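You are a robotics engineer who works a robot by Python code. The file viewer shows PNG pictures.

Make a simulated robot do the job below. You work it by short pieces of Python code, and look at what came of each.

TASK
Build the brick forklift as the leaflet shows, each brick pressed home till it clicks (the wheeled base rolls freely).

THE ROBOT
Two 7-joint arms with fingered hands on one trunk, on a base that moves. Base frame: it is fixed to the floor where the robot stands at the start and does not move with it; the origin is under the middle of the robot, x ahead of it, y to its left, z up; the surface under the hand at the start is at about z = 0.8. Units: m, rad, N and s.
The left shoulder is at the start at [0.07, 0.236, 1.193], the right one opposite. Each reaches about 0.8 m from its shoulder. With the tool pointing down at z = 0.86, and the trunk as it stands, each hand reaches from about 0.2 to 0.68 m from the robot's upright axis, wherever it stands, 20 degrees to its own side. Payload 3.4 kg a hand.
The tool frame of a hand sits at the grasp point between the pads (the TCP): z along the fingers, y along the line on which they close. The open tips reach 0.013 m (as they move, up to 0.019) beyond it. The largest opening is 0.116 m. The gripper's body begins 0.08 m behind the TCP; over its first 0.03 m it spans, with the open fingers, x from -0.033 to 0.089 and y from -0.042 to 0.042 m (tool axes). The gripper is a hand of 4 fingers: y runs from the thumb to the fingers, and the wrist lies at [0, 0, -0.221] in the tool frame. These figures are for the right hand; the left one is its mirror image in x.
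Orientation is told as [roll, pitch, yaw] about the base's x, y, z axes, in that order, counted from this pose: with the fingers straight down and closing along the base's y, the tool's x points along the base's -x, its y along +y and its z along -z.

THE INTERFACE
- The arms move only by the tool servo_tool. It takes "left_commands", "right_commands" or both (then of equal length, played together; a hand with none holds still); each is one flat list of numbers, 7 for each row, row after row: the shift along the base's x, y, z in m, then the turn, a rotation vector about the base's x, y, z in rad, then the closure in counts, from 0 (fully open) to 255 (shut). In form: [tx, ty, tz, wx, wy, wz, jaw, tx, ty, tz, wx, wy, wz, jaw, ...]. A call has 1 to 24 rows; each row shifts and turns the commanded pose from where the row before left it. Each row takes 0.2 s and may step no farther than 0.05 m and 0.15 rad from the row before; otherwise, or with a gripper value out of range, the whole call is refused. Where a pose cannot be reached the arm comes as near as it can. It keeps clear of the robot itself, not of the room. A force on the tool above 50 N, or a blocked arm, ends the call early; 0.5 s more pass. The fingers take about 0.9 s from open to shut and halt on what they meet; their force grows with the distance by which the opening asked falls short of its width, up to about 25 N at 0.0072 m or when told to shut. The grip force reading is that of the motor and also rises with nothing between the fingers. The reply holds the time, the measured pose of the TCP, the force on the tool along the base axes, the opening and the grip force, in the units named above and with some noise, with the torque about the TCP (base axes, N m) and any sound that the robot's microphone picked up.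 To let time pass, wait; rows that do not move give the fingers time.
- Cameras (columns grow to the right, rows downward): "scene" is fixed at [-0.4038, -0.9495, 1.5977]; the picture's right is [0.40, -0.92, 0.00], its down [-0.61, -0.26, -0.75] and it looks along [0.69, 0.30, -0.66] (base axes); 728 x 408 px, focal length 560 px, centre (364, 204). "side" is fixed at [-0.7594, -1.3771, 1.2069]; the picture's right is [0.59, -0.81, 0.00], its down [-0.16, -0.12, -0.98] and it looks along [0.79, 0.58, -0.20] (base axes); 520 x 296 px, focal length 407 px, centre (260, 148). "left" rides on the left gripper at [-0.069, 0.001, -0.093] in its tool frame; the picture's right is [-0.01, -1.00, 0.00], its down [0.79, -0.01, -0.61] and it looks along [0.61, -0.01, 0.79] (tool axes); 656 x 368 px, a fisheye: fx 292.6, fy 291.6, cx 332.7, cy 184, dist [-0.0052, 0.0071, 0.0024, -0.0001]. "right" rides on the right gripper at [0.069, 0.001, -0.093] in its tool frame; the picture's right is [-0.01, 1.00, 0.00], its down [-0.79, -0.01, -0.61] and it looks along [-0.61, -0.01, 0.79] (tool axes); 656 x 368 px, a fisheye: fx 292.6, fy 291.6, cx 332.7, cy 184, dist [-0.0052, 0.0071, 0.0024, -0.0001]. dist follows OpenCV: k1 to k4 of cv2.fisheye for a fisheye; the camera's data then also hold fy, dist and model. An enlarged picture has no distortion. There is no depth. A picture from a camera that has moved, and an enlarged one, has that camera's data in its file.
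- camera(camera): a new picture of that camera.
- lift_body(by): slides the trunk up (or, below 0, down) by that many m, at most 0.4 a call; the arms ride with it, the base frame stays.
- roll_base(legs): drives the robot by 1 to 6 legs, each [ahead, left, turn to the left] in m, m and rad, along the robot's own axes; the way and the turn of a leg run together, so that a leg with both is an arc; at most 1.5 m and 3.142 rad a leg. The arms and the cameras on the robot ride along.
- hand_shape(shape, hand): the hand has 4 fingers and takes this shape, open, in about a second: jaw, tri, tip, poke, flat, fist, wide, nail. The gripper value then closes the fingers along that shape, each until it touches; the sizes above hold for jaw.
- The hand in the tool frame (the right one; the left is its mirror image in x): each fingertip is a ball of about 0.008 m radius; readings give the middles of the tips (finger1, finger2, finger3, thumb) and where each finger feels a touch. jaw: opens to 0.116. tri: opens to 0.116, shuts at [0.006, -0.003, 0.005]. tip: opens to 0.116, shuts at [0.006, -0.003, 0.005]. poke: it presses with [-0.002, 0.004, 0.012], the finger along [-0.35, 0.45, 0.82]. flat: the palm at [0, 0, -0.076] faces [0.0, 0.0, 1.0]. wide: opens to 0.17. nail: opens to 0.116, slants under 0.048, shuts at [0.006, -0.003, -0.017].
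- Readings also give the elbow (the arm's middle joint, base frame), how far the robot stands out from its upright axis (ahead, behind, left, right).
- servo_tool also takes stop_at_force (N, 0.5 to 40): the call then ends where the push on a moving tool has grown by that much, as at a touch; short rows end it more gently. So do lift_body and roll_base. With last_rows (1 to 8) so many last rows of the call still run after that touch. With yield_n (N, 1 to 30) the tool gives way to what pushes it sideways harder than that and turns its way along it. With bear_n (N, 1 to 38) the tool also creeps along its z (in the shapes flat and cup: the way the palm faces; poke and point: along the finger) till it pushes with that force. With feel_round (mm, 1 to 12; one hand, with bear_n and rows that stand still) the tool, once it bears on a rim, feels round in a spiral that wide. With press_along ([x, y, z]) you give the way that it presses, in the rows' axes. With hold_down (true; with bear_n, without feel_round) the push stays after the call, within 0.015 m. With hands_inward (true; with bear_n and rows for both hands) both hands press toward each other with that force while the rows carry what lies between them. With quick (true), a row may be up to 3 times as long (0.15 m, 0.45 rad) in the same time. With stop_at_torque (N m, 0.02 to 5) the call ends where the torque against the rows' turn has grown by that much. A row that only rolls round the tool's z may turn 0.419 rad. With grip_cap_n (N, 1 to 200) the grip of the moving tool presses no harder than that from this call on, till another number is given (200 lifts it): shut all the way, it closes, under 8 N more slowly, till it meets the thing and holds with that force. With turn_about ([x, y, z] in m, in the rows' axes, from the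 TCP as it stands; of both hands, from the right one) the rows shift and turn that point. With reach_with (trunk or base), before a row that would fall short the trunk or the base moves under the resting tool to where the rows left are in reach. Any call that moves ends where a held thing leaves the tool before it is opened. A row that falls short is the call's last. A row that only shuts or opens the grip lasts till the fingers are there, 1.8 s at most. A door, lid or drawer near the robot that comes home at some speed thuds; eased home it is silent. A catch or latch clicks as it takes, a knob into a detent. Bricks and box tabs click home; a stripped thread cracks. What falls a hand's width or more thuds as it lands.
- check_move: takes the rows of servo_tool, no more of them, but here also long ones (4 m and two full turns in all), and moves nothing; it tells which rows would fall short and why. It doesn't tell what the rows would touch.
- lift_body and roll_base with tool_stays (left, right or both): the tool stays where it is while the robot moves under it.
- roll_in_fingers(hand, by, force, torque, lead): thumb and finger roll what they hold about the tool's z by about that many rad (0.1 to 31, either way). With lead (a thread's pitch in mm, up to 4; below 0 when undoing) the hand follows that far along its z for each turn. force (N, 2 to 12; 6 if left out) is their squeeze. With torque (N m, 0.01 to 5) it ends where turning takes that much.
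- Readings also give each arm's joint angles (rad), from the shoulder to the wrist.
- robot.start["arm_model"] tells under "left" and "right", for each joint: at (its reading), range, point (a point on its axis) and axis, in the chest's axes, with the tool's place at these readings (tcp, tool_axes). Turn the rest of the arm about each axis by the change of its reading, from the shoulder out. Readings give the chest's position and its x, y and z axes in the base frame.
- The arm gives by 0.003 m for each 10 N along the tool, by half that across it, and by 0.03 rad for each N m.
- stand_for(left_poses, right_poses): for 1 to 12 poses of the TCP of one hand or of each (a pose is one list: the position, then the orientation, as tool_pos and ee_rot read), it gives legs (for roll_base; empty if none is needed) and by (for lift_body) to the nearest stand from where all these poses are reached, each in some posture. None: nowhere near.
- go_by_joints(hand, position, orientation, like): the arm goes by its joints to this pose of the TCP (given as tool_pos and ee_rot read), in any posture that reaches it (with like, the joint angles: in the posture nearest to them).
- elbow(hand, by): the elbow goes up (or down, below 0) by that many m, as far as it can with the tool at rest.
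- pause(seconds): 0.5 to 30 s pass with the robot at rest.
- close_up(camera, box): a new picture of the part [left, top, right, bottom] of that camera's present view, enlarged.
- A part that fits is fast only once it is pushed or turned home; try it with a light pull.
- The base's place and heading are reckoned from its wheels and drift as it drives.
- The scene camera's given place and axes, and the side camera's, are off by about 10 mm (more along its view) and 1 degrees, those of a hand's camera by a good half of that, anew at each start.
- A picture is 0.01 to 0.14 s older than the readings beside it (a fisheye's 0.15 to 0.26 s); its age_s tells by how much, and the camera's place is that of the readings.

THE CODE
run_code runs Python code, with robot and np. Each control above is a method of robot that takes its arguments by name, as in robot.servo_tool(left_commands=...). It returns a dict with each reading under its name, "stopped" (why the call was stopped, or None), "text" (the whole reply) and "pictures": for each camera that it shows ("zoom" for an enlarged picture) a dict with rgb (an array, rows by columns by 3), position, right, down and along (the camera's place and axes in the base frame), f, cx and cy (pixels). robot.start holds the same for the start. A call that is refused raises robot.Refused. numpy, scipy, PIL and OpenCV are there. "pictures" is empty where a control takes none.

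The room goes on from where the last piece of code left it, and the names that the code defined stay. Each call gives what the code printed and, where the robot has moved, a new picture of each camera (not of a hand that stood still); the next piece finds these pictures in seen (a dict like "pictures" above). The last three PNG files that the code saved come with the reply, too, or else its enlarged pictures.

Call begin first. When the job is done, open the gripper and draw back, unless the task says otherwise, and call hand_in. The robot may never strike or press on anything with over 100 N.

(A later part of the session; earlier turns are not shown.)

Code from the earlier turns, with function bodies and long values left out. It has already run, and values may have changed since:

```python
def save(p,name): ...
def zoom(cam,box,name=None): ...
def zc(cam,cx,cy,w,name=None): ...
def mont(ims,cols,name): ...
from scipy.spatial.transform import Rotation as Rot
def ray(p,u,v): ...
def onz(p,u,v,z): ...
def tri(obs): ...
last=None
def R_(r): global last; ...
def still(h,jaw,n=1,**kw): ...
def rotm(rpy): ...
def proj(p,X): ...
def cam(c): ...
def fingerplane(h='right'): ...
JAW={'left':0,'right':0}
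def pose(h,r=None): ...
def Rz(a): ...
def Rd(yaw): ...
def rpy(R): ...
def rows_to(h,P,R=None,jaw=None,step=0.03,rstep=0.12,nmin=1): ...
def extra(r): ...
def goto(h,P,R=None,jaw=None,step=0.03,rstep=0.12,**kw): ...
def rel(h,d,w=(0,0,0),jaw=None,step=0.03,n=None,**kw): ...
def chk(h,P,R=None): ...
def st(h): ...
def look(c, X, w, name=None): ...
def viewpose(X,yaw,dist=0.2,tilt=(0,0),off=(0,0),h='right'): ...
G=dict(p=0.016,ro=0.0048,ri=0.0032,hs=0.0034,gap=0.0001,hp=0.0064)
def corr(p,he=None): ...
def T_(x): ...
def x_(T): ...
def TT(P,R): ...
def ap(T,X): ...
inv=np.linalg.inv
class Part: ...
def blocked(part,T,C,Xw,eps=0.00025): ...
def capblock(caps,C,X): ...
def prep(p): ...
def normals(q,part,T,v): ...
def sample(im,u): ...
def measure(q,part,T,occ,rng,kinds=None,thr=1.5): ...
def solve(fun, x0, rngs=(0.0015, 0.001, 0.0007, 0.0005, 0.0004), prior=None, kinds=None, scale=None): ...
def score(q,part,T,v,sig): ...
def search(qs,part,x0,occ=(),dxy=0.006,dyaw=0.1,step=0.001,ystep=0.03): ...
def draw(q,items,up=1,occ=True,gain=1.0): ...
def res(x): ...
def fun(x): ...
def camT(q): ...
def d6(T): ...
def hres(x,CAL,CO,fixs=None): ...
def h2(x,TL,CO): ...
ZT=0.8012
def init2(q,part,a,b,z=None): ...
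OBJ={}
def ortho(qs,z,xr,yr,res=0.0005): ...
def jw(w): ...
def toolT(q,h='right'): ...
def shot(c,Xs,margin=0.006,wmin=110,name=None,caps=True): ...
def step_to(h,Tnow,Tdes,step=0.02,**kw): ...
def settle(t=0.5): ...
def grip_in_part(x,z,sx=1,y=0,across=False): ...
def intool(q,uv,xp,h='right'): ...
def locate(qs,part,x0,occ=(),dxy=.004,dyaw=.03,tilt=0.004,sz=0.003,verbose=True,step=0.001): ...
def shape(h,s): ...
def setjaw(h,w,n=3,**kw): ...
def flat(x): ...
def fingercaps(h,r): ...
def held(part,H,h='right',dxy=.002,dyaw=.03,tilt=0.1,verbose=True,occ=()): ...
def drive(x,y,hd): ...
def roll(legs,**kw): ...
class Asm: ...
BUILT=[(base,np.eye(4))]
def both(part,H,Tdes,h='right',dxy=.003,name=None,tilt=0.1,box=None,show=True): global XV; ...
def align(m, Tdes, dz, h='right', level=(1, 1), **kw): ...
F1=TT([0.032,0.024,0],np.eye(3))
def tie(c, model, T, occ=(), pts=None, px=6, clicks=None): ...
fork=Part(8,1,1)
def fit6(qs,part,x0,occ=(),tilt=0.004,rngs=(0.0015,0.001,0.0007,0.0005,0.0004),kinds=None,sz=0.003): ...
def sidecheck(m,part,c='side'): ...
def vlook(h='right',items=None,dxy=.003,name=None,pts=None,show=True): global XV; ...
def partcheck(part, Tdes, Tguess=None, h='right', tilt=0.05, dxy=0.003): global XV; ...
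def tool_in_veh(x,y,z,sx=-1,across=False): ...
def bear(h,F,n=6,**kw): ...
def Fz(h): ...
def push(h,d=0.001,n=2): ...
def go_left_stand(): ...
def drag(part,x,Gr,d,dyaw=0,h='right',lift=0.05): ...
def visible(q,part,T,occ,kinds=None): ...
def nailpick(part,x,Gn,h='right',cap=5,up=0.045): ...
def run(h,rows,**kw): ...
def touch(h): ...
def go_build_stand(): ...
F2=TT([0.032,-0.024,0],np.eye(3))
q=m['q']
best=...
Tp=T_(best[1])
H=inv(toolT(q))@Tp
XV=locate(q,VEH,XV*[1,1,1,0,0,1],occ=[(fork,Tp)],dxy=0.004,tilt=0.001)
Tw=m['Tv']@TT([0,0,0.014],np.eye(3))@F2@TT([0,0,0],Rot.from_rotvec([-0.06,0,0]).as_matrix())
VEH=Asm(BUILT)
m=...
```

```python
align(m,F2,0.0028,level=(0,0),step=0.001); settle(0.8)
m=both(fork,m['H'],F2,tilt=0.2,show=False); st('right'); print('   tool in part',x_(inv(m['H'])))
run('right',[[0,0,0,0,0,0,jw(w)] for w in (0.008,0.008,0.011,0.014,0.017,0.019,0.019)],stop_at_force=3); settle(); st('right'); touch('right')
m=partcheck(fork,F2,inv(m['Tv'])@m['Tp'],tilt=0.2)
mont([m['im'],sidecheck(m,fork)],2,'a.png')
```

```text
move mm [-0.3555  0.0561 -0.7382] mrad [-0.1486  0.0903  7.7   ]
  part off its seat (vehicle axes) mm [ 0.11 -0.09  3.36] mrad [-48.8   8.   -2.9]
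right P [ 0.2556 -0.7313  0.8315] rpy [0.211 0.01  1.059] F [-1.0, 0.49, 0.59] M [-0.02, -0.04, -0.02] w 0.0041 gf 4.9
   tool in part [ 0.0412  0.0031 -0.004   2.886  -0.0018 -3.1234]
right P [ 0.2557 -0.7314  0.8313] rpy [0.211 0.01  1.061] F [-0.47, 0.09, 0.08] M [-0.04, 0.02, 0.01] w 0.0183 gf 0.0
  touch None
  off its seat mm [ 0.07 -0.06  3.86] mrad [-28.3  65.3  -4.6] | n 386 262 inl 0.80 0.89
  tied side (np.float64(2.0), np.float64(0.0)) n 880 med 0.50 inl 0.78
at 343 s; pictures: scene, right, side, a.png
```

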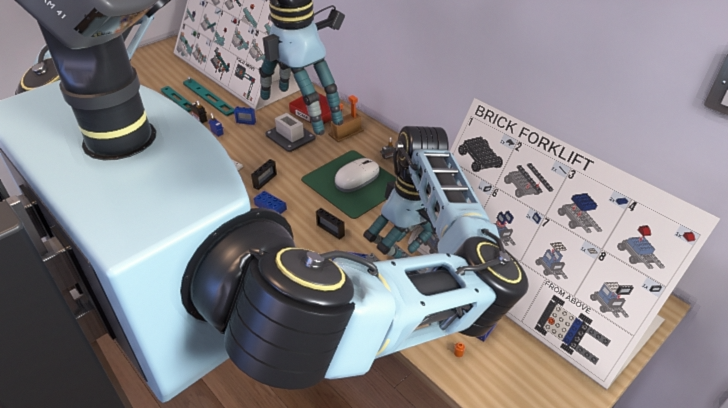

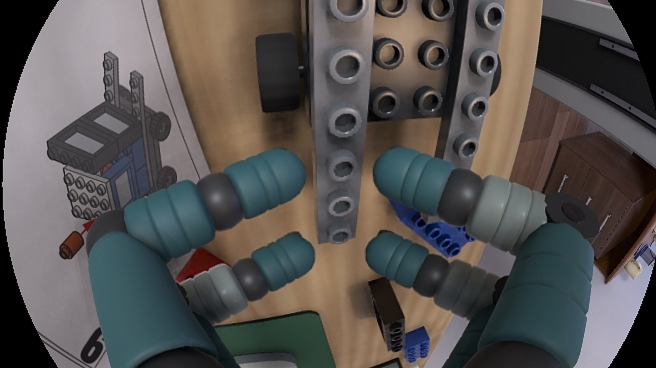

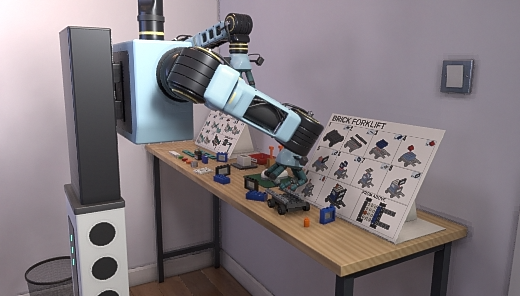

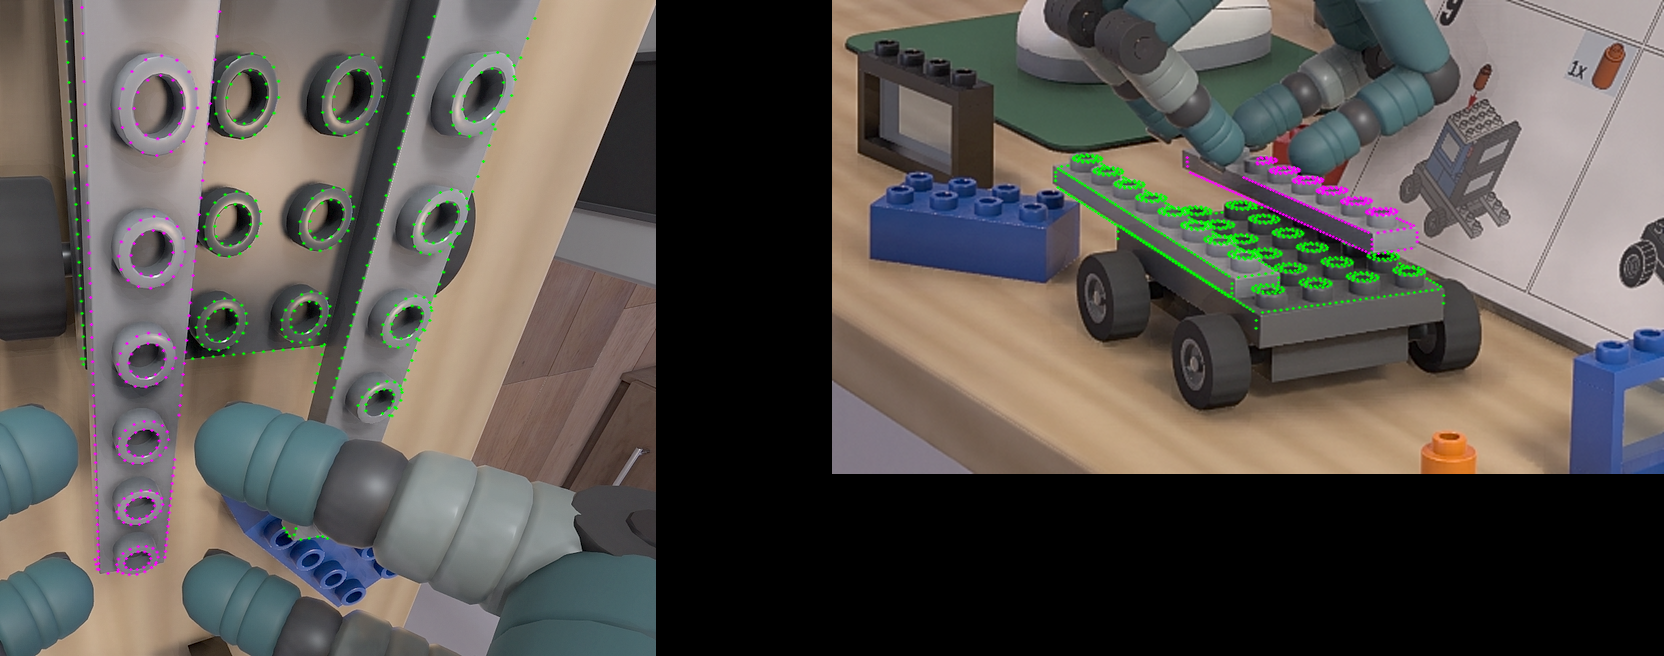

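```python
P,R=pose('right'); rel('right',-R[:,2]*0.014,n=7); rel('right',np.array([0,0,0.02])+m['Tv'][:3,1]*0.005,n=4)
Tg=inv(m['Tv'])@m['Tp']
Td=m['Tv']@tool_in_veh(0.03,0.0,0.075); goto('right',Td[:3,3],Td[:3,:3],step=0.015)
shape('right','jaw'); run('right',[[0,0,0,0,0,0,255]]*3,grip_cap_n=200)
Td=m['Tv']@tool_in_veh(0.008,-0.024,0.045); goto('right',Td[:3,3],Td[:3,:3],step=0.015); settle()
m=partcheck(fork,F2,Tg,tilt=0.2); print(x_(inv(m['Tv'])@m['Tt']))
step_to('right',m['Tt'],m['Tv']@tool_in_veh(0.008,-0.0242,0.033),step=0.005,stop_at_force=3); settle()
m=partcheck(fork,F2,Tg,tilt=0.2); print(x_(inv(m['Tv'])@m['Tt']))
mont([m['im'],sidecheck(m,fork)],2,'a.png')
```

```text
off its seat mm [0.31 0.03 3.41] mrad [-11.8  64.4  -3.8] | n 475 165 inl 0.86 0.92
[ 0.0079 -0.0237  0.0434  3.1277 -0.0006 -3.1374]
  move mm [  0.4643  -0.102  -10.4431] mrad [ -6.3781 -12.3732  -4.2531]
  off its seat mm [ 0.27 -0.05  3.48] mrad [-16.5  64.4  -3.9] | n 451 188 inl 0.87 0.94
[ 0.0083 -0.0248  0.0326 -3.1377  0.005   3.1374]
  tied side (np.float64(-1.0), np.float64(1.0)) n 876 med 0.53 inl 0.78
at 357 s; pictures: scene, right, side, a.png
```

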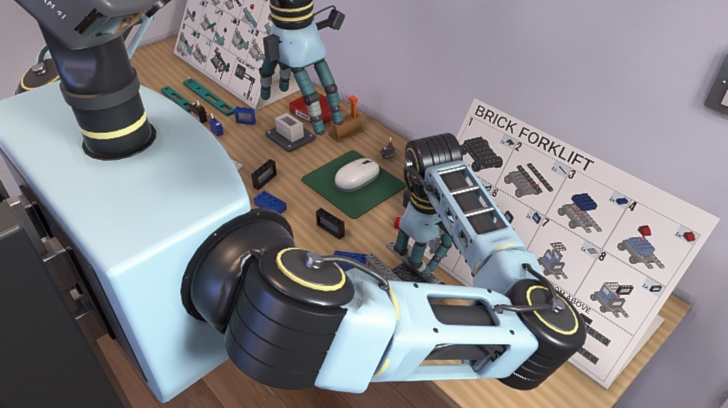

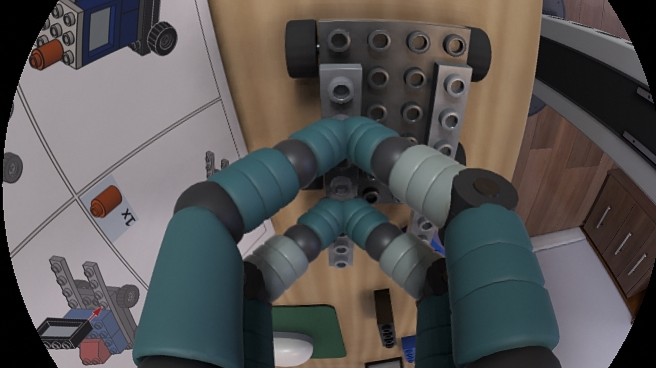

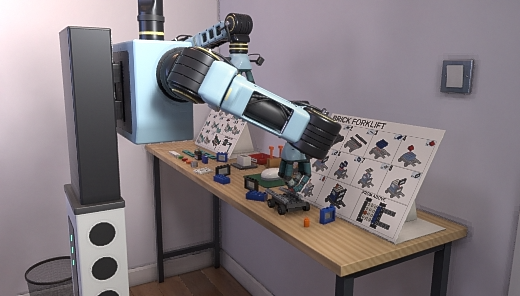

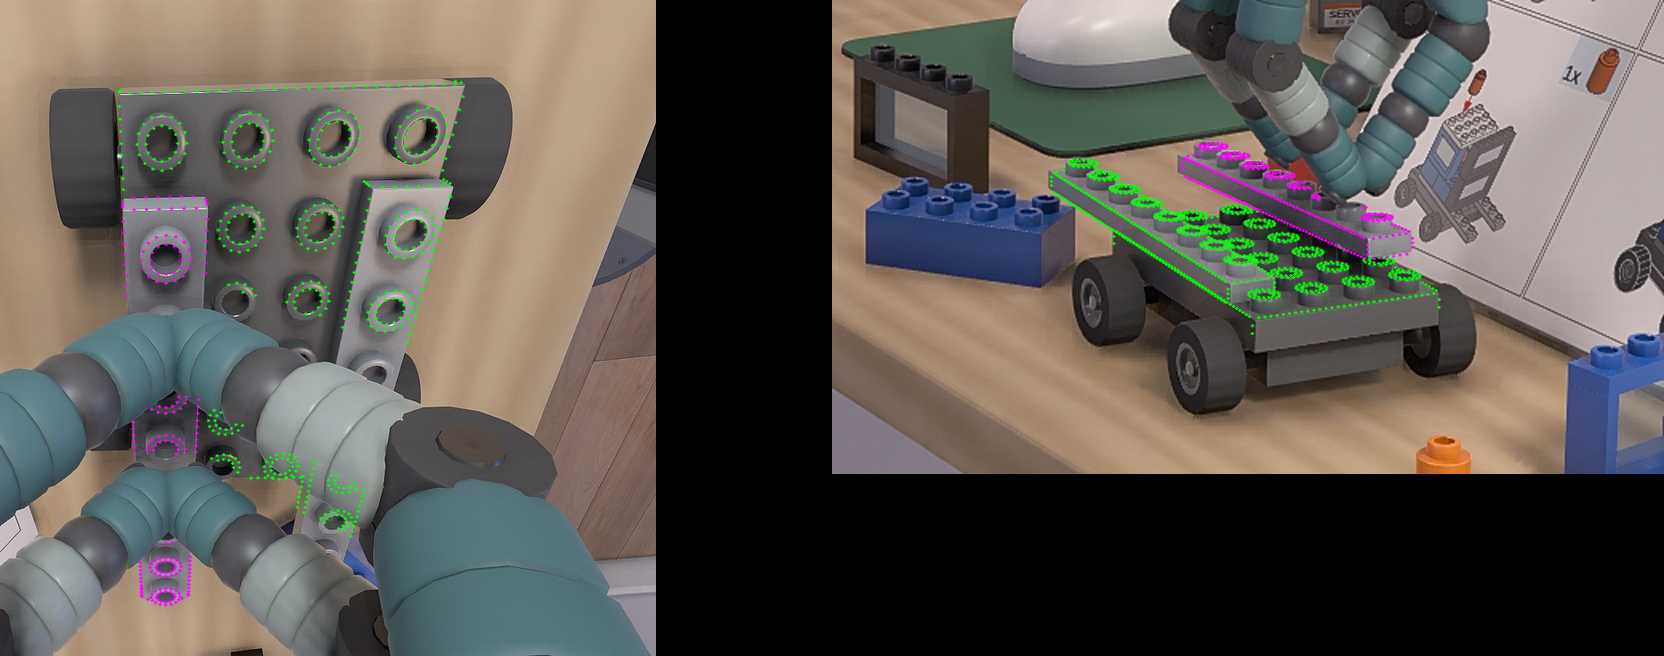

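```python
def press_fb(part,Tdes,m,h='right',Fmax=22,n=14,lever=0.010,stepz=0.001,gain=0.7,tilt=0.2):
    for k in range(n):
        e=m['e']; lat=m['Tv'][:3,:3]@np.array([-e[4]*0,e[3],0])*lever*gain*(Fz(h)>2.5)
        lat=np.clip(lat,-0.0008,0.0008)
        r=run(h,[[lat[0]/2,lat[1]/2,-stepz/2,0,0,0,JAW[h]]]*2+[[0,0,0,0,0,0,JAW[h]]]*4); c='click' in r['text'].lower()
        print(' F',np.round(last[h+'_mean force'],1),end='')
        m=partcheck(part,Tdes,inv(m['Tv'])@m['Tp'],h=h,tilt=tilt)
        if c or Fz(h)>Fmax or abs(m['e'][3])>0.22 or np.abs(m['e'][:2]).max()>0.0015: break
    return m,c
m,c=press_fb(fork,F2,m,n=16)
mont([m['im'],sidecheck(m,fork)],2,'a.png')
```

```text
F [-0.2  0.2 -0.1]  off its seat mm [ 0.21 -0.08  3.57] mrad [-19.5  64.9  -4.2] | n 446 188 inl 0.85 0.95
 F [-0.1 -0.2  0. ]  off its seat mm [ 0.18 -0.02  3.57] mrad [-14.5  65.5  -3.8] | n 436 190 inl 0.85 0.96
 F [-0.1 -0.   0.1]  off its seat mm [ 0.3  -0.04  3.35] mrad [-15.4  66.   -4.1] | n 427 189 inl 0.85 0.95
 F [ 0.  -0.2  0. ]  off its seat mm [ 0.23 -0.09  3.44] mrad [-18.1  65.9  -4.4] | n 436 188 inl 0.86 0.95
 F [0.1 0.3 0.1]  off its seat mm [ 0.21 -0.08  3.36] mrad [-17.4  53.9  -4.4] | n 438 192 inl 0.85 0.96
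 F [-0.2 -0.1  0.2]  off its seat mm [ 0.2  -0.06  3.22] mrad [-16.1  31.2  -3.9] | n 447 199 inl 0.85 0.97
 F [-0.1  0.2  0.2]  off its seat mm [ 0.2  -0.08  3.1 ] mrad [-0.1  2.7 -0.6] | n 423 211 inl 0.85 0.97
 F [ 0.4 -0.4  1. ]  off its seat mm [ 0.21 -0.08  3.06] mrad [-8.8 -1.2 -0.9] | n 421 212 inl 0.84 0.96
 F [ 0.2 -0.3  4. ]  off its seat mm [0.22 0.05 3.08] mrad [ 92.5 -16.   -0.3] | n 398 220 inl 0.86 0.97
 F [ 1.3 -0.9  5.7]  off its seat mm [0.23 0.13 3.1 ] mrad [185.7 -24.3  -0.5] | n 418 213 inl 0.87 0.94
 F [ 3.4 -1.8  6.5]  off its seat mm [0.26 0.11 3.06] mrad [184.7 -24.5  -0.4] | n 409 215 inl 0.85 0.95
 F [ 4.2 -2.2  8.4]  off its seat mm [0.3  0.11 3.01] mrad [184.8 -26.   -0.6] | n 402 216 inl 0.85 0.96
 F [ 5.  -2.5 10.1]  off its seat mm [0.19 0.15 2.78] mrad [152.3 -26.7  -0.7] | n 432 207 inl 0.87 0.92
 F [ 4.2 -2.3 10.8]  off its seat mm [0.28 0.03 2.04] mrad [ 21.8 -31.7  -0.5] | n 397 212 inl 0.86 0.98
 F [ 4.2 -2.5 12.3]  off its seat mm [ 0.23 -0.1   1.8 ] mrad [-50.9 -32.2  -0.5] | n 402 208 inl 0.88 0.99
 F [ 4.8 -2.8 13. ]  off its seat mm [ 0.26 -0.07  1.72] mrad [-51.6 -30.4  -0.2] | n 407 213 inl 0.86 0.97
  tied side (np.float64(1.0), np.float64(0.0)) n 847 med 0.52 inl 0.81
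at 380 s; pictures: scene, right, side, a.png
```

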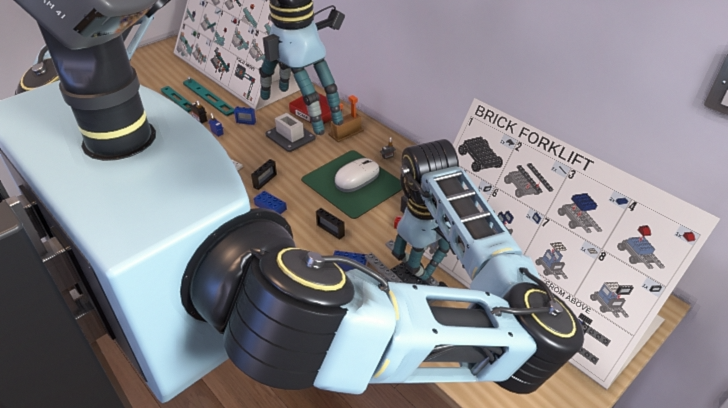

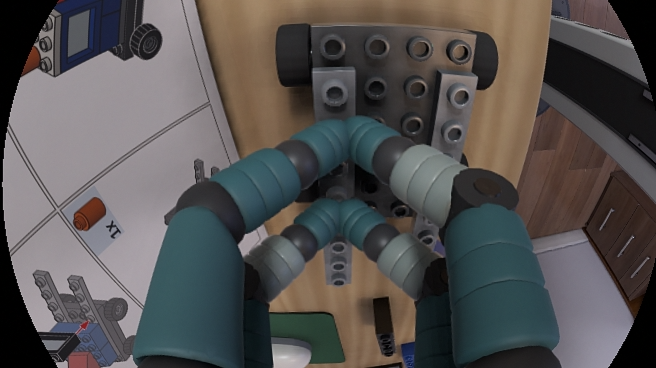

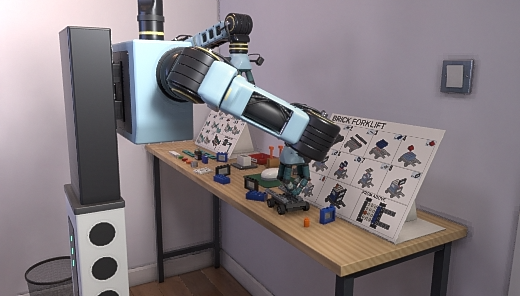

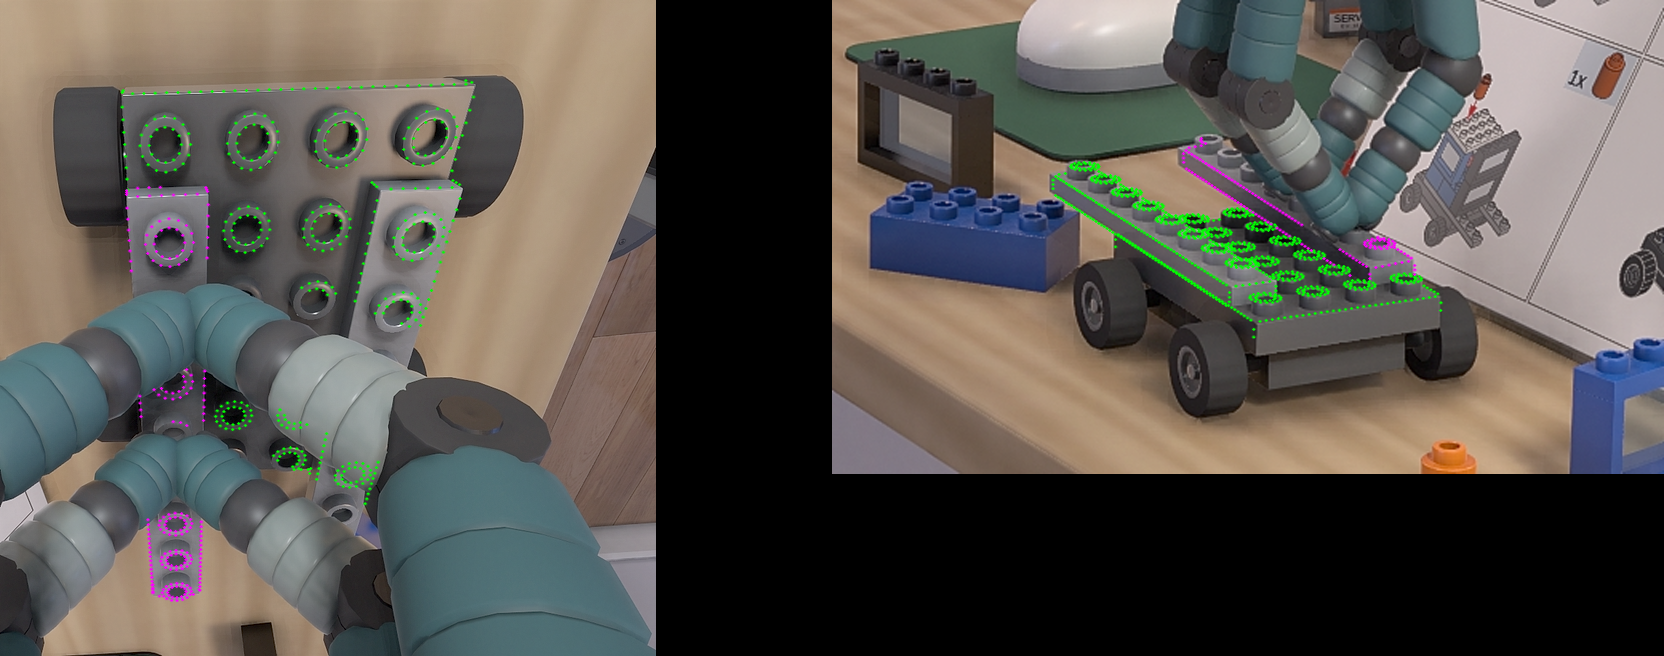

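```python
rel('right',m['Tv'][:3,1]*-0.0008,n=2)
m,c=press_fb(fork,F2,m,n=6,gain=0.3)
print(c)
mont([m['im'],sidecheck(m,fork)],2,'a.png')
```

```text
F [ 3.1 -1.9 14.6]  off its seat mm [ 0.17 -0.05  1.08] mrad [ -9.  -23.6  -0.6] | n 401 212 inl 0.85 0.96
 F [ 3.7 -2.1 15.6]  off its seat mm [ 0.19 -0.05  0.83] mrad [ -5.9 -20.8  -0.7] | n 406 208 inl 0.86 0.98
 F [ 5.4 -3.1 17.4]  off its seat mm [ 0.14 -0.04  0.56] mrad [ -9.  -13.4  -0.8] | n 406 209 inl 0.87 0.98
  > heard: click
 F [ 4.4 -2.4 20.2]  off its seat mm [ 0.17 -0.04 -0.06] mrad [-4.7 -5.9 -1.2] | n 417 205 inl 0.86 0.98
True
  tied side (np.float64(-2.0), np.float64(0.0)) n 847 med 0.52 inl 0.76
at 386 s; pictures: scene, side, a.png
```

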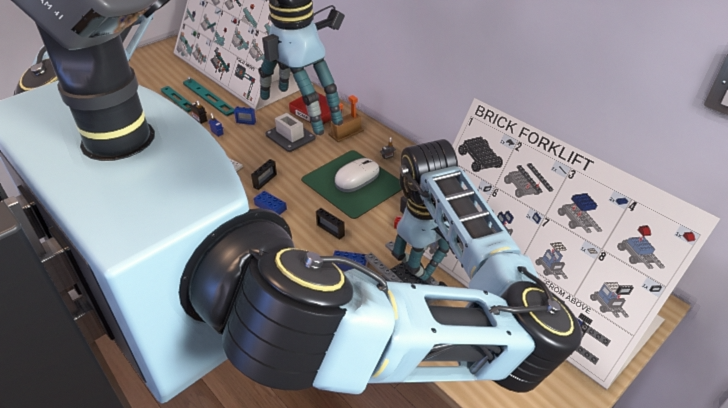

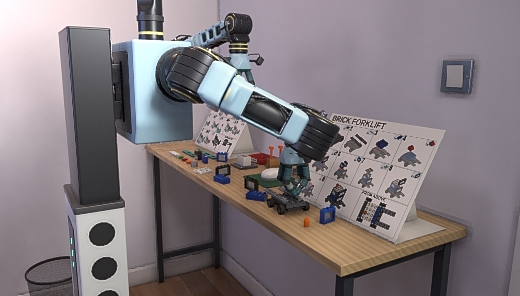

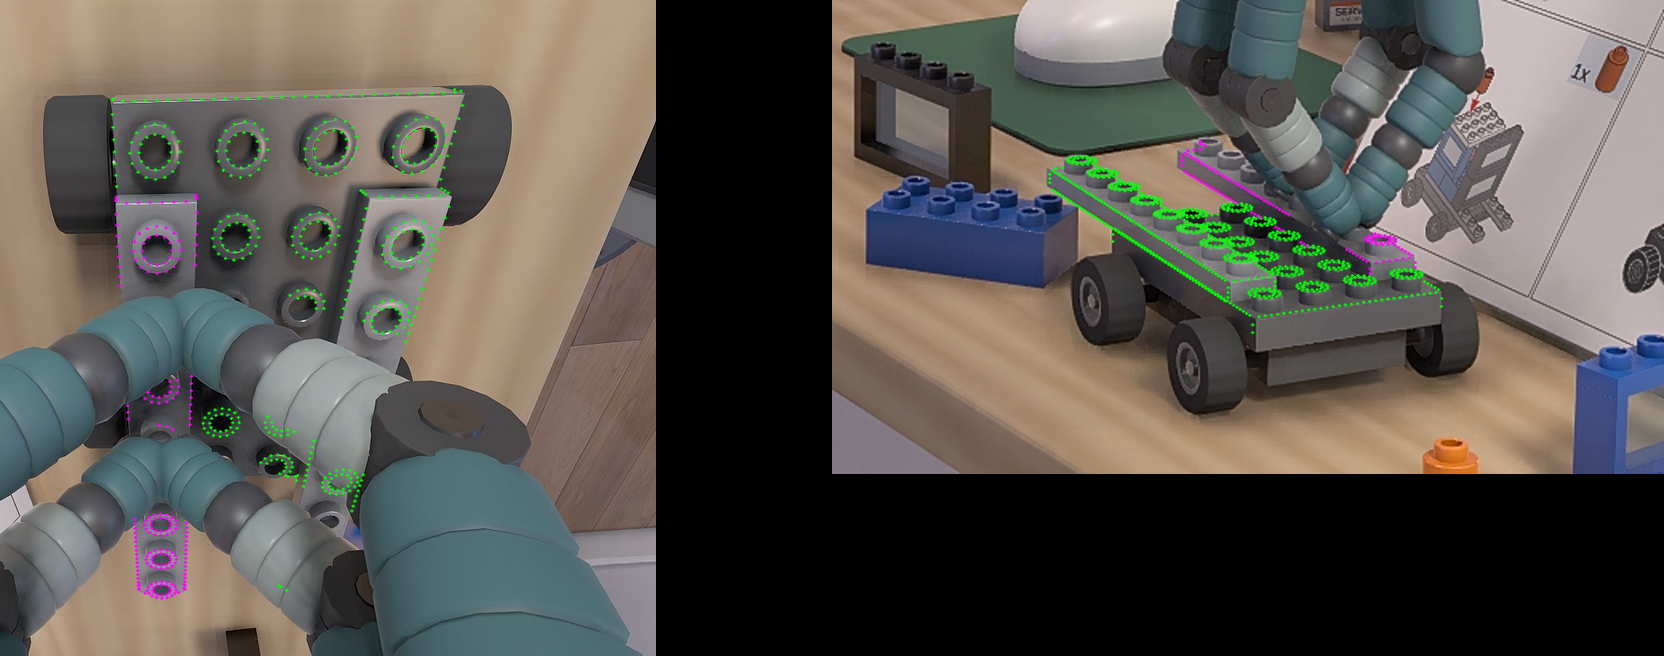

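```python
rel('right',m['Tv'][:3,1]*-0.001+[0,0,0.004],n=4); rel('right',[0,0,0.008],n=4); rel('right',[0,0,0.03])
Td=T_(XV)@tool_in_veh(0.02,0.0,0.075); goto('right',Td[:3,3],Td[:3,:3]); setjaw('right',0.10)
BUILT.append((fork,TT([0.032,-0.024,-0.00035],np.eye(3)))); VEH=Asm(BUILT)
QS=[];XS=[]
for (x,y,z,dyaw) in [(0.02,0.0,0.07,0),(0.0,0.035,0.06,0),(0.03,0.01,0.07,-0.9)]:
    Td=T_(XV)@tool_in_veh(x,y,z); goto('right',Td[:3,3],Rz(dyaw)@Td[:3,:3]); settle()
    q,Tv,_=vlook(); QS.append(q); XS.append(XV.copy())
G0=dict(G); keys=['ro','ri','hs','gap']
def mkbase():
    b=Part(6,4,1.5,bottom=False); h=b.h
    b.X=b.X-[0,0,h]; b.studs=b.studs-[0,0,h]; b.boxes=[(lo-[0,0,h],hi-[0,0,h]) for lo,hi in b.boxes]; b.cyl=[(c,r,a-h,c2-h) for c,r,a,c2 in b.cyl]
    k=b.X[:,2]>-0.005; b.X=b.X[k]; b.T=b.T[k]; b.K=b.K[k]; return b
def fun(x):
    G.update(dict(zip(keys,x[:4]))); b=mkbase(); f=Part(8,1,1,bottom=False); out=[]
    for j,q in enumerate(QS):
        T=T_(x[16+6*j:22+6*j]); A=T@F1@T_(x[4:10]); B=T@F2@T_(x[10:16])
        out+=[(q,b,T,[(f,A),(f,B)]),(q,f,A,[(f,B),(b,T)]),(q,f,B,[(f,A),(b,T)])]
    return out
x,i=solve(fun,np.r_[[G[k] for k in keys],0,0,-.0003,0,0,0,0,0,-.0003,0,0,0,np.ravel(XS)],rngs=(0.0008,0.0006,0.0004)); print(x[:4]*1000,i['med'],i['inl']); print(x[4:16].reshape(2,6)*1000); print(x[16:].reshape(-1,6))
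pb=corr(dict(cam('right'),cam='right'))
fl=fun(x)
mont([draw(QS[j],[(p_,T) for _,p_,T,_ in fl[3*j:3*j+3]],gain=1.3) for j in (1,2)],2,'a.png')
```

```text
fit [ 0.1987 -0.7834  0.8342 -0.0049 -0.0043  1.0617] n 1184 med 0.26 inl 0.97
  fit [ 0.1991 -0.7831  0.8338 -0.0038 -0.0034  1.0625] n 1240 med 0.31 inl 0.95
  fit [ 0.1975 -0.7834  0.8338 -0.0044 -0.0062  1.0643] n 1241 med 0.23 inl 0.98
[4.6118 2.9471 4.1228 0.2411] 0.12104831679938488 0.9725761772853185
[[ 0.0001  0.0315  0.0129  2.8763  0.1939 -0.9782]
 [ 0.0233  0.0686  0.1681  3.6421 -2.3919 -0.3111]]
[[ 0.1987 -0.7834  0.834  -0.0014 -0.0026  1.0621]
 [ 0.1991 -0.7831  0.8336 -0.0009 -0.0012  1.0632]
 [ 0.1975 -0.7834  0.8336 -0.002  -0.0026  1.0646]]
at 397 s; pictures: scene, right, side, a.png
```

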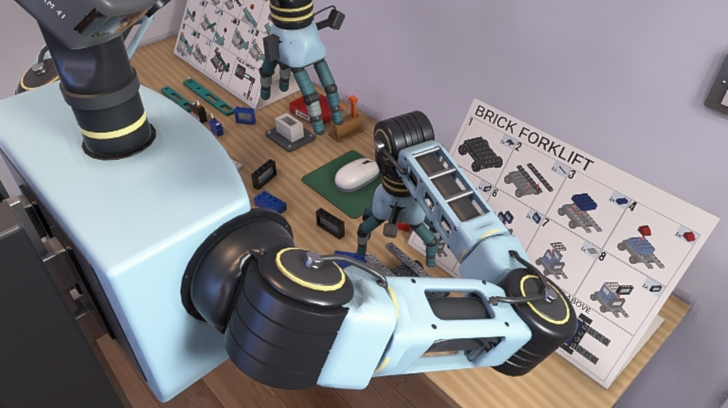

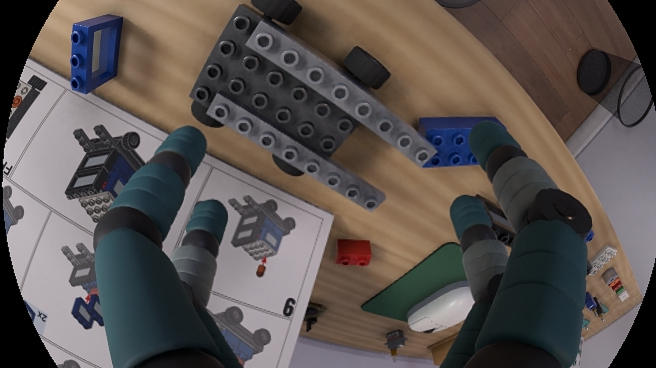

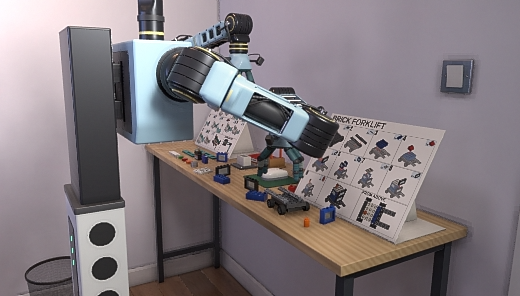

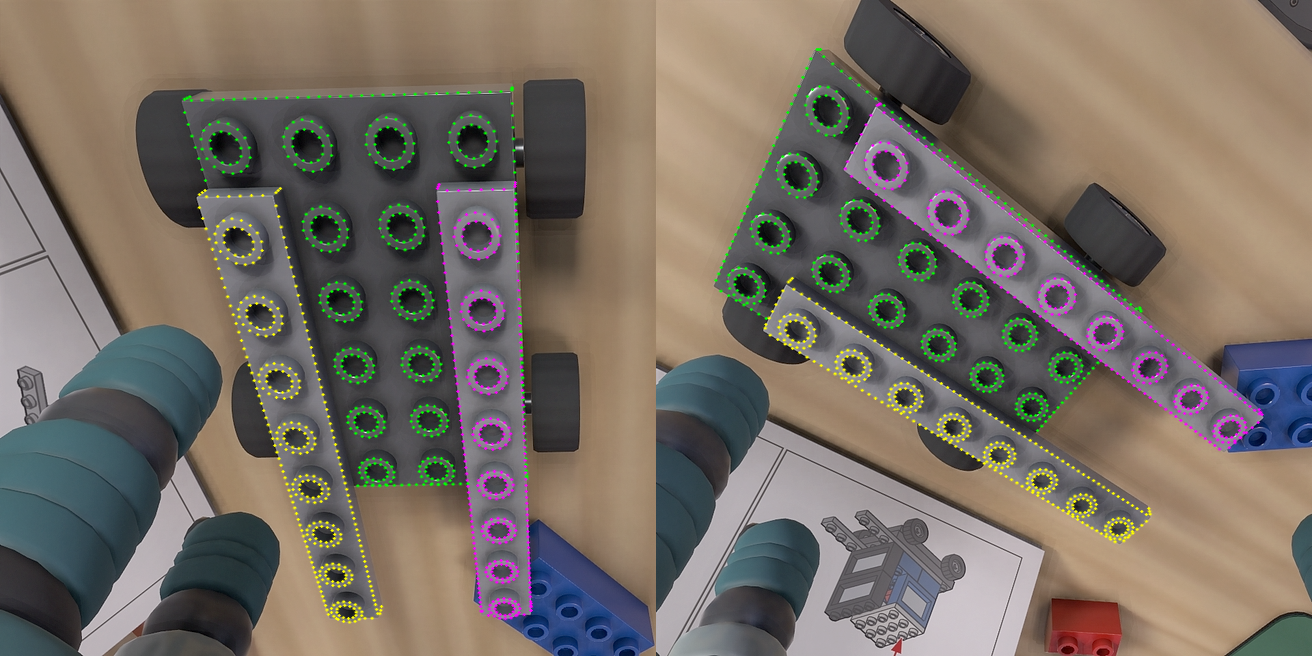

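```python
G.update(ro=0.00461,ri=0.00295,hs=0.00413,gap=0.00022)
def mk(nx,ny,nh,kind='box'):
    p=Part(nx,ny,nh,kind); k=(p.K==3)&(p.X[:,2]<1e-6); p.X[k,2]=0.0006; return p
base=mkbase(); fork=mk(8,1,1); white=mk(4,3,1); blue=mk(4,2,3); slope=mk(2,2,3,'slope'); bwin=mk(3,1,6); kwin=mk(4,1,6); beacon=mk(1,1,3,'round')
BUILT=[(base,np.eye(4)),(fork,F1),(fork,F2)]; VEH=Asm(BUILT)
Td=T_(XV)@tool_in_veh(0.13,0.02,0.075); goto('right',Td[:3,3],Rz(-0.9)@Td[:3,:3]); settle()
pb=corr(dict(cam('right'),cam='right'))
qa=shot('right',ap(T_(XV),[[0.09,0.0,-0.02],[0.16,0.08,-0.02],[0.09,0.08,-0.02],[0.16,0,-0.02]]),name='a.png')
```

```text
> right hand out of reach, approached as far as the arm can: row 3 (row 3: the arm would meet the other arm; short by 0.005 m and 0.0 rad)
at 398 s; pictures: scene, right, side, a.png
```

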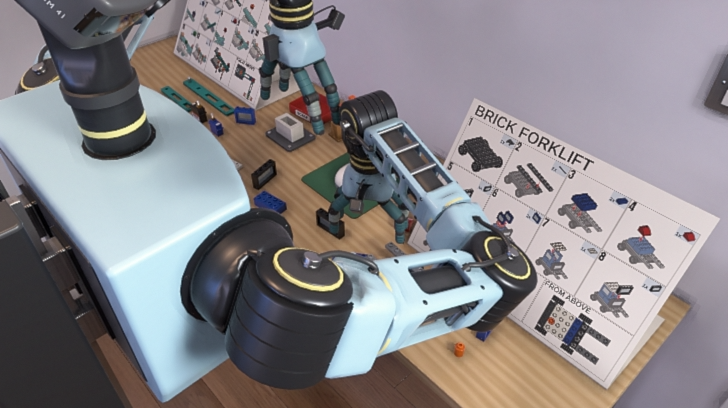

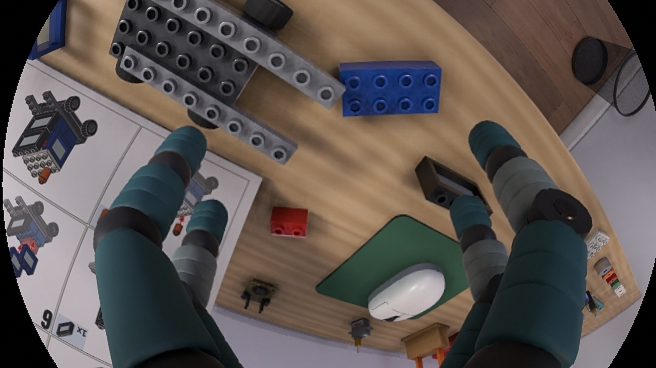

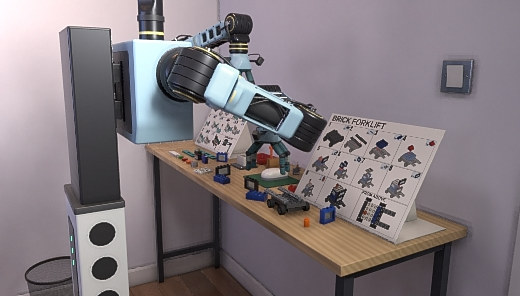

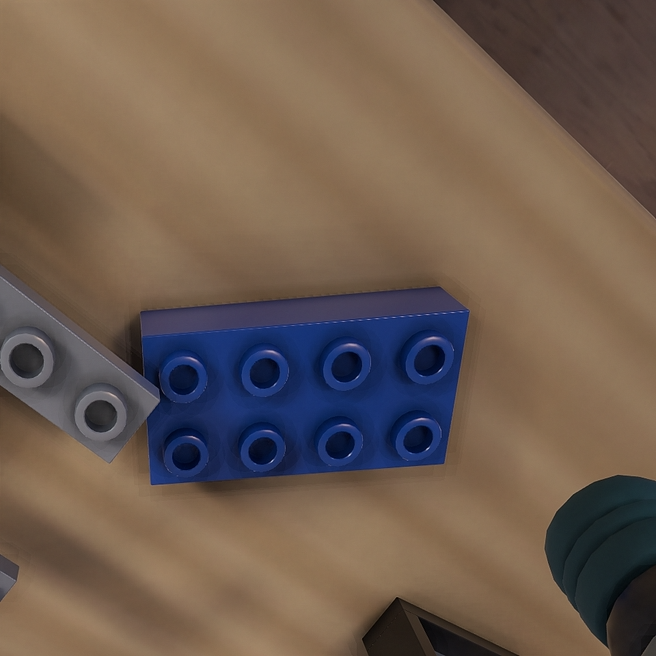

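```python
def rb(x,y,z):
    X,Y,hd=last['robot x, y, heading']; return np.array([X,Y,0])+Rz(hd)@np.array([x,y,z])
P=rb(0.34,0.30,1.12); print(chk('left',P)); goto('left',P); st('left')
def init4(q,part,pix,idx,z=None):
    z=ZT if z is None else z
    Ls=part.studs[idx]; W=np.array([onz(q,*u,z+Ls[0,2]) for u in pix]); a=np.arctan2(*(W[-1]-W[0])[1::-1])-np.arctan2(*(Ls[-1]-Ls[0])[1::-1])
    c=W.mean(0)-Rz(a)@Ls.mean(0); return np.array([c[0],c[1],z,0,0,a])
x=init4(qa,blue,[(183,378),(429,360)],[1,7]); x=locate(qa,blue,x,occ=[(VEH,T_(XV))]); OBJ['b2']=x
print('in vehicle frame',x_(inv(T_(XV))@T_(x)))
def hand_caps(Tt,w,sh='jaw',h='right'):
    z=0.005 if sh=='jaw' else -0.018
    r={h+'_tool_pos':Tt[:3,3],h+'_ee_rot':rpy(Tt[:3,:3]),h+'_fingertips':[[a*.019,b*(w/2+.008),z] for a,b in((1,1),(-1,1),(-1,-1),(1,-1))]}
    return [(A,B,0.009 if k%2==0 else 0.011) for k,(A,B,_) in enumerate(fingercaps(h,r))]
def clearance(caps,pts):
    out=[]
    for A,B,r in caps:
        t=np.clip((pts-A)@(B-A)/((B-A)@(B-A)),0,1); out.append(np.linalg.norm(pts-A-t[:,None]*(B-A),axis=1).min()-r)
    return (np.array(out)*1000).round(1)
for sx in(1,-1):
  for gx in (0,0.006):
    Td=flat(x)@grip_in_part(gx,0.019,sx=sx); print(sx,gx,rpy(Td[:3,:3]),clearance(hand_caps(Td,0.044),ap(T_(XV),VEH.X)))
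mont([draw(qa,[(blue,T_(x)),(VEH,T_(XV))])],1,'a.png')
```

```text
every row is in reach
left fingertips at the last pose, as now bent (base frame): [[0.338, -0.346, 1.116], [0.303, -0.33, 1.116], [0.249, -0.451, 1.116], [0.284, -0.466, 1.116]]
left P [ 0.2948 -0.3983  1.1205] rpy [ 0.     0.    -0.418] F [-0.3, 0.5, 0.3] M [0.02, 0.0, 0.0] w 0.1159 gf 0.0
  fit [ 0.221  -0.6541  0.8007 -0.0003  0.0028  1.7948] n 369 med 0.18 inl 0.97
in vehicle frame [ 0.1242  0.0424 -0.0337  0.0071  0.0045  0.7305]
1 0 [ 0.      0.     -1.3468] [57.  71.1 32.5 45.1 17.7 33.5 45.5 57.3]
1 0.006 [ 0.      0.     -1.3468] [61.6 75.2 35.5 49.8 21.4 37.1 50.8 61.7]
-1 0 [0.     0.     1.7948] [17.7 33.5 45.5 57.3 57.  71.1 32.5 45.1]
-1 0.006 [0.     0.     1.7948] [21.4 37.1 50.8 61.7 61.6 75.2 35.5 49.8]
at 401 s; pictures: scene, left, side, a.png
```

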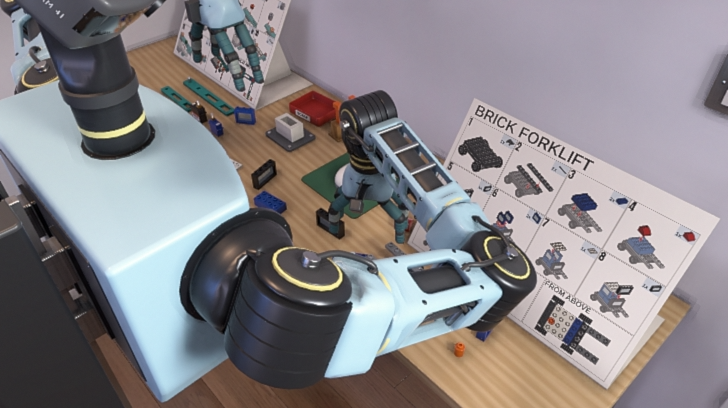

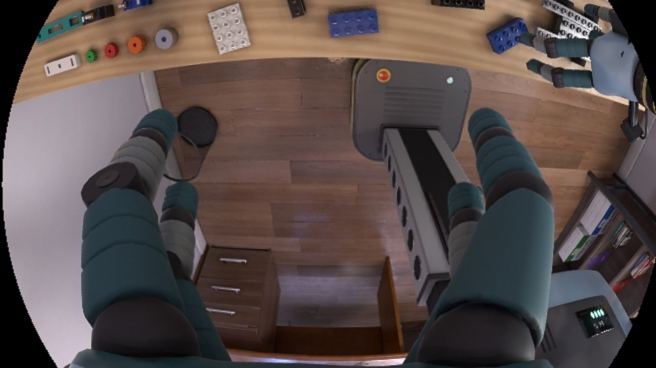

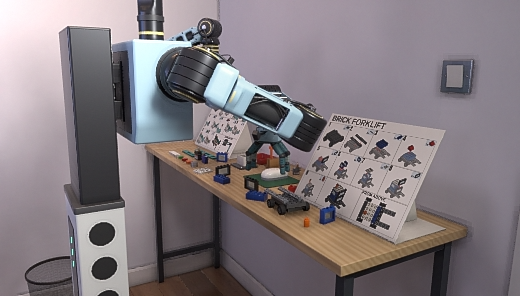

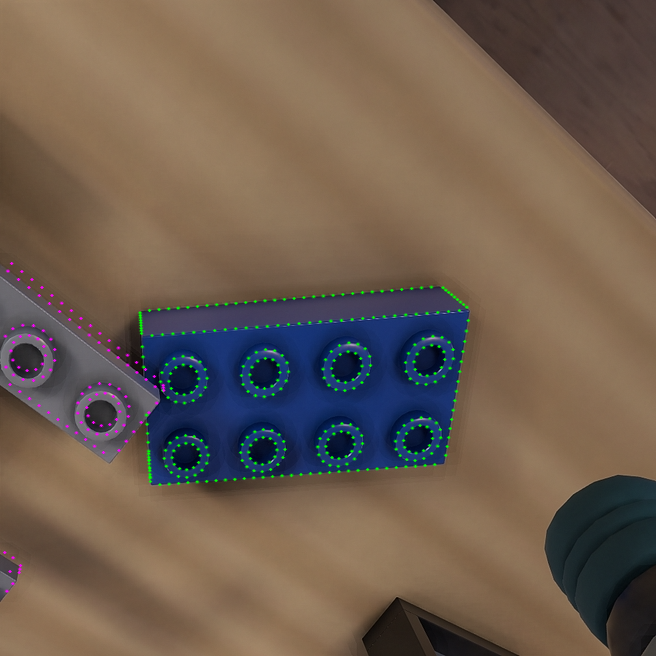

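```python
Gb=grip_in_part(0,0.0195,sx=-1); Td=flat(OBJ['b2'])@Gb
goto('right',Td[:3,3]+[0,0,0.07],Td[:3,:3],jaw=jw(0.044)); settle()
q=shot('right',ap(flat(OBJ['b2']),blue.X)); x=locate(q,blue,OBJ['b2']*[1,1,1,0,0,1],occ=[(VEH,T_(XV))]); OBJ['b2']=x
qk=shot('right',ap(T_(XV),[[0.17,-0.03,-0.03],[0.26,0.05,0.01],[0.17,0.05,-0.03],[0.26,-0.03,0.01]]),name='a.png')
print(ap(inv(T_(XV)),onz(pb,416,176,ZT+.0384)),ap(inv(T_(XV)),onz(pb,424,156,ZT)))
```

```text
fit [ 0.2199 -0.653   0.8008 -0.     -0.0006  1.7956] n 318 med 0.28 inl 0.92
[0.1699 0.013  0.0048] [ 0.1883  0.017  -0.0337]
at 405 s; pictures: scene, right, side, a.png
```

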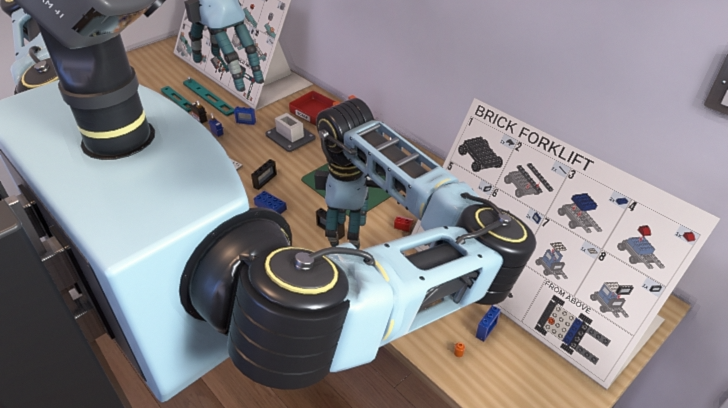

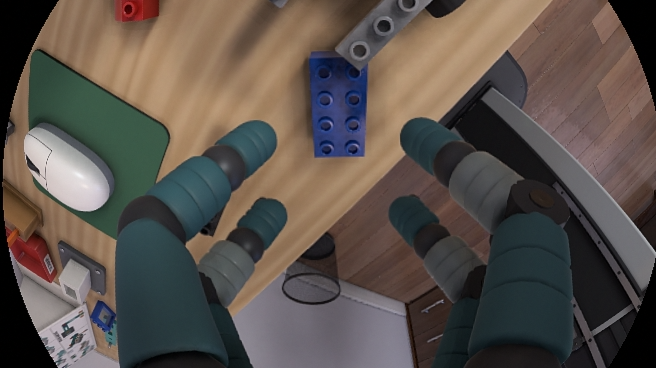

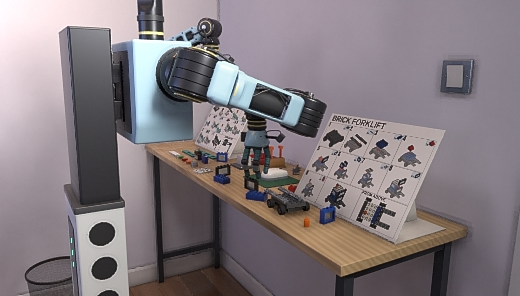

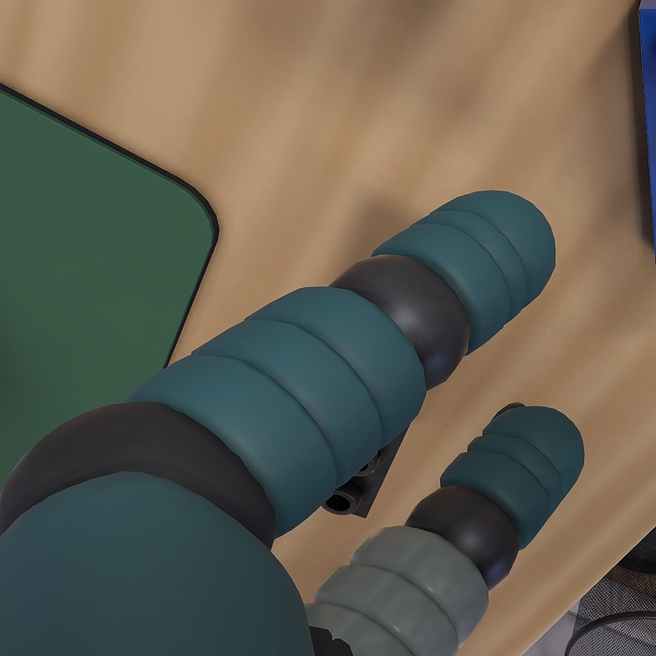

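```python
def pick(part,x,Gp,w,h='right',cap=200,occ=(),hover=0.03,close=None,tiltl=0.004):
    Td=flat(x)@Gp
    goto(h,Td[:3,3]+[0,0,hover],Td[:3,:3],jaw=jw(w),step=0.012,stop_at_force=4); settle()
    q=shot(h,ap(flat(x),part.X)); x=locate(q,part,x*[1,1,1,0,0,1],occ=occ); Td=flat(x)@Gp; Td[2,3]+=0.004
    r=step_to(h,toolT(q,h),Td,step=0.005,stop_at_force=3); settle()
    if r['stopped']: st(h); touch(h); return None
    q=shot(h,ap(flat(x),part.X)); x=locate(q,part,x*[1,1,1,0,0,1],occ=occ); Td=flat(x)@Gp
    r=step_to(h,toolT(q,h),Td,step=0.002,stop_at_force=3); settle()
    q=shot(h,ap(flat(x),part.X)); x=locate(q,part,x*[1,1,1,0,0,1],occ=occ); print('  tool in part',x_(inv(T_(x))@toolT(q,h)))
    run(h,[[0,0,0,0,0,0,255 if close is None else jw(close)]]*4,grip_cap_n=cap); settle(); st(h); touch(h)
    q=shot(h,ap(flat(x),part.X)); x2=locate(q,part,x*[1,1,1,0,0,1],tilt=0.05,occ=occ); H=inv(toolT(q,h))@T_(x2); print('  tool in part',x_(inv(H)))
    mont([draw(q,[(part,T_(x2))],gain=1.4)],1,'a.png'); return H
H=pick(blue,OBJ['b2'],Gb,0.044,cap=20,occ=[(VEH,T_(XV))])
if H is not None:
    rel('right',[0,0,0.003],n=3); rel('right',flat(OBJ['b2'])[:3,0]*0.012,n=4); settle(); st('right'); touch('right')
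    H,q=held(blue,H); mont([draw(q,[(blue,toolT(q)@H)],gain=1.4)],1,'b.png')
```

```text
fit [ 0.2191 -0.652   0.8    -0.0013 -0.0031  1.7951] n 318 med 0.29 inl 0.94
  move mm [  0.7731   0.1969 -27.4309] mrad [-0.9875 -2.2856 -8.4337]
  fit [ 0.2203 -0.6529  0.8017 -0.0007 -0.0018  1.7954] n 306 med 0.28 inl 0.93
  move mm [ 0.4799 -0.0562 -3.7264] mrad [ 1.3612 -3.6068  0.7285]
  fit [ 0.2201 -0.6522  0.8016 -0.0015 -0.001   1.7944] n 307 med 0.27 inl 0.93
  tool in part [ 0.0003 -0.0001  0.019   3.137  -0.0017  3.1412]
right P [ 0.2203 -0.6532  0.8211] rpy [0.004 0.001 1.794] F [0.02, -0.02, -0.02] M [0.0, 0.01, 0.03] w 0.0271 gf 20.1
  touch [[0.0186, 0.0157, 0.0047], [-0.0181, 0.0157, 0.0052], [-0.0196, -0.0161, 0.0043], [0.0183, -0.0149, 0.0041]]
  fit [ 0.2209 -0.6523  0.8024 -0.0106  0.0046  1.7615] n 286 med 0.28 inl 0.92
  tool in part [ 0.0003  0.0005  0.0182  3.1281  0.004  -3.1091]
right P [ 0.2175 -0.6412  0.8235] rpy [0.004 0.001 1.794] F [-0.16, -0.14, -0.21] M [0.0, 0.04, -0.01] w 0.0271 gf 20.2
  touch [[0.0197, 0.0157, 0.0035], [-0.018, 0.0147, 0.005], [-0.0185, -0.016, 0.0036], [0.0183, -0.015, 0.004]]
  fit [ 0.2169 -0.6414  0.8053 -0.0098  0.0033  1.7638] n 316 med 0.30 inl 0.93
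  in hand [-0.4669 -0.8456  0.4534] mrad; tool in part [ 0.0003  0.0005  0.0183  3.1276  0.0032 -3.1096]
at 415 s; pictures: scene, right, side, a.png, b.png
```

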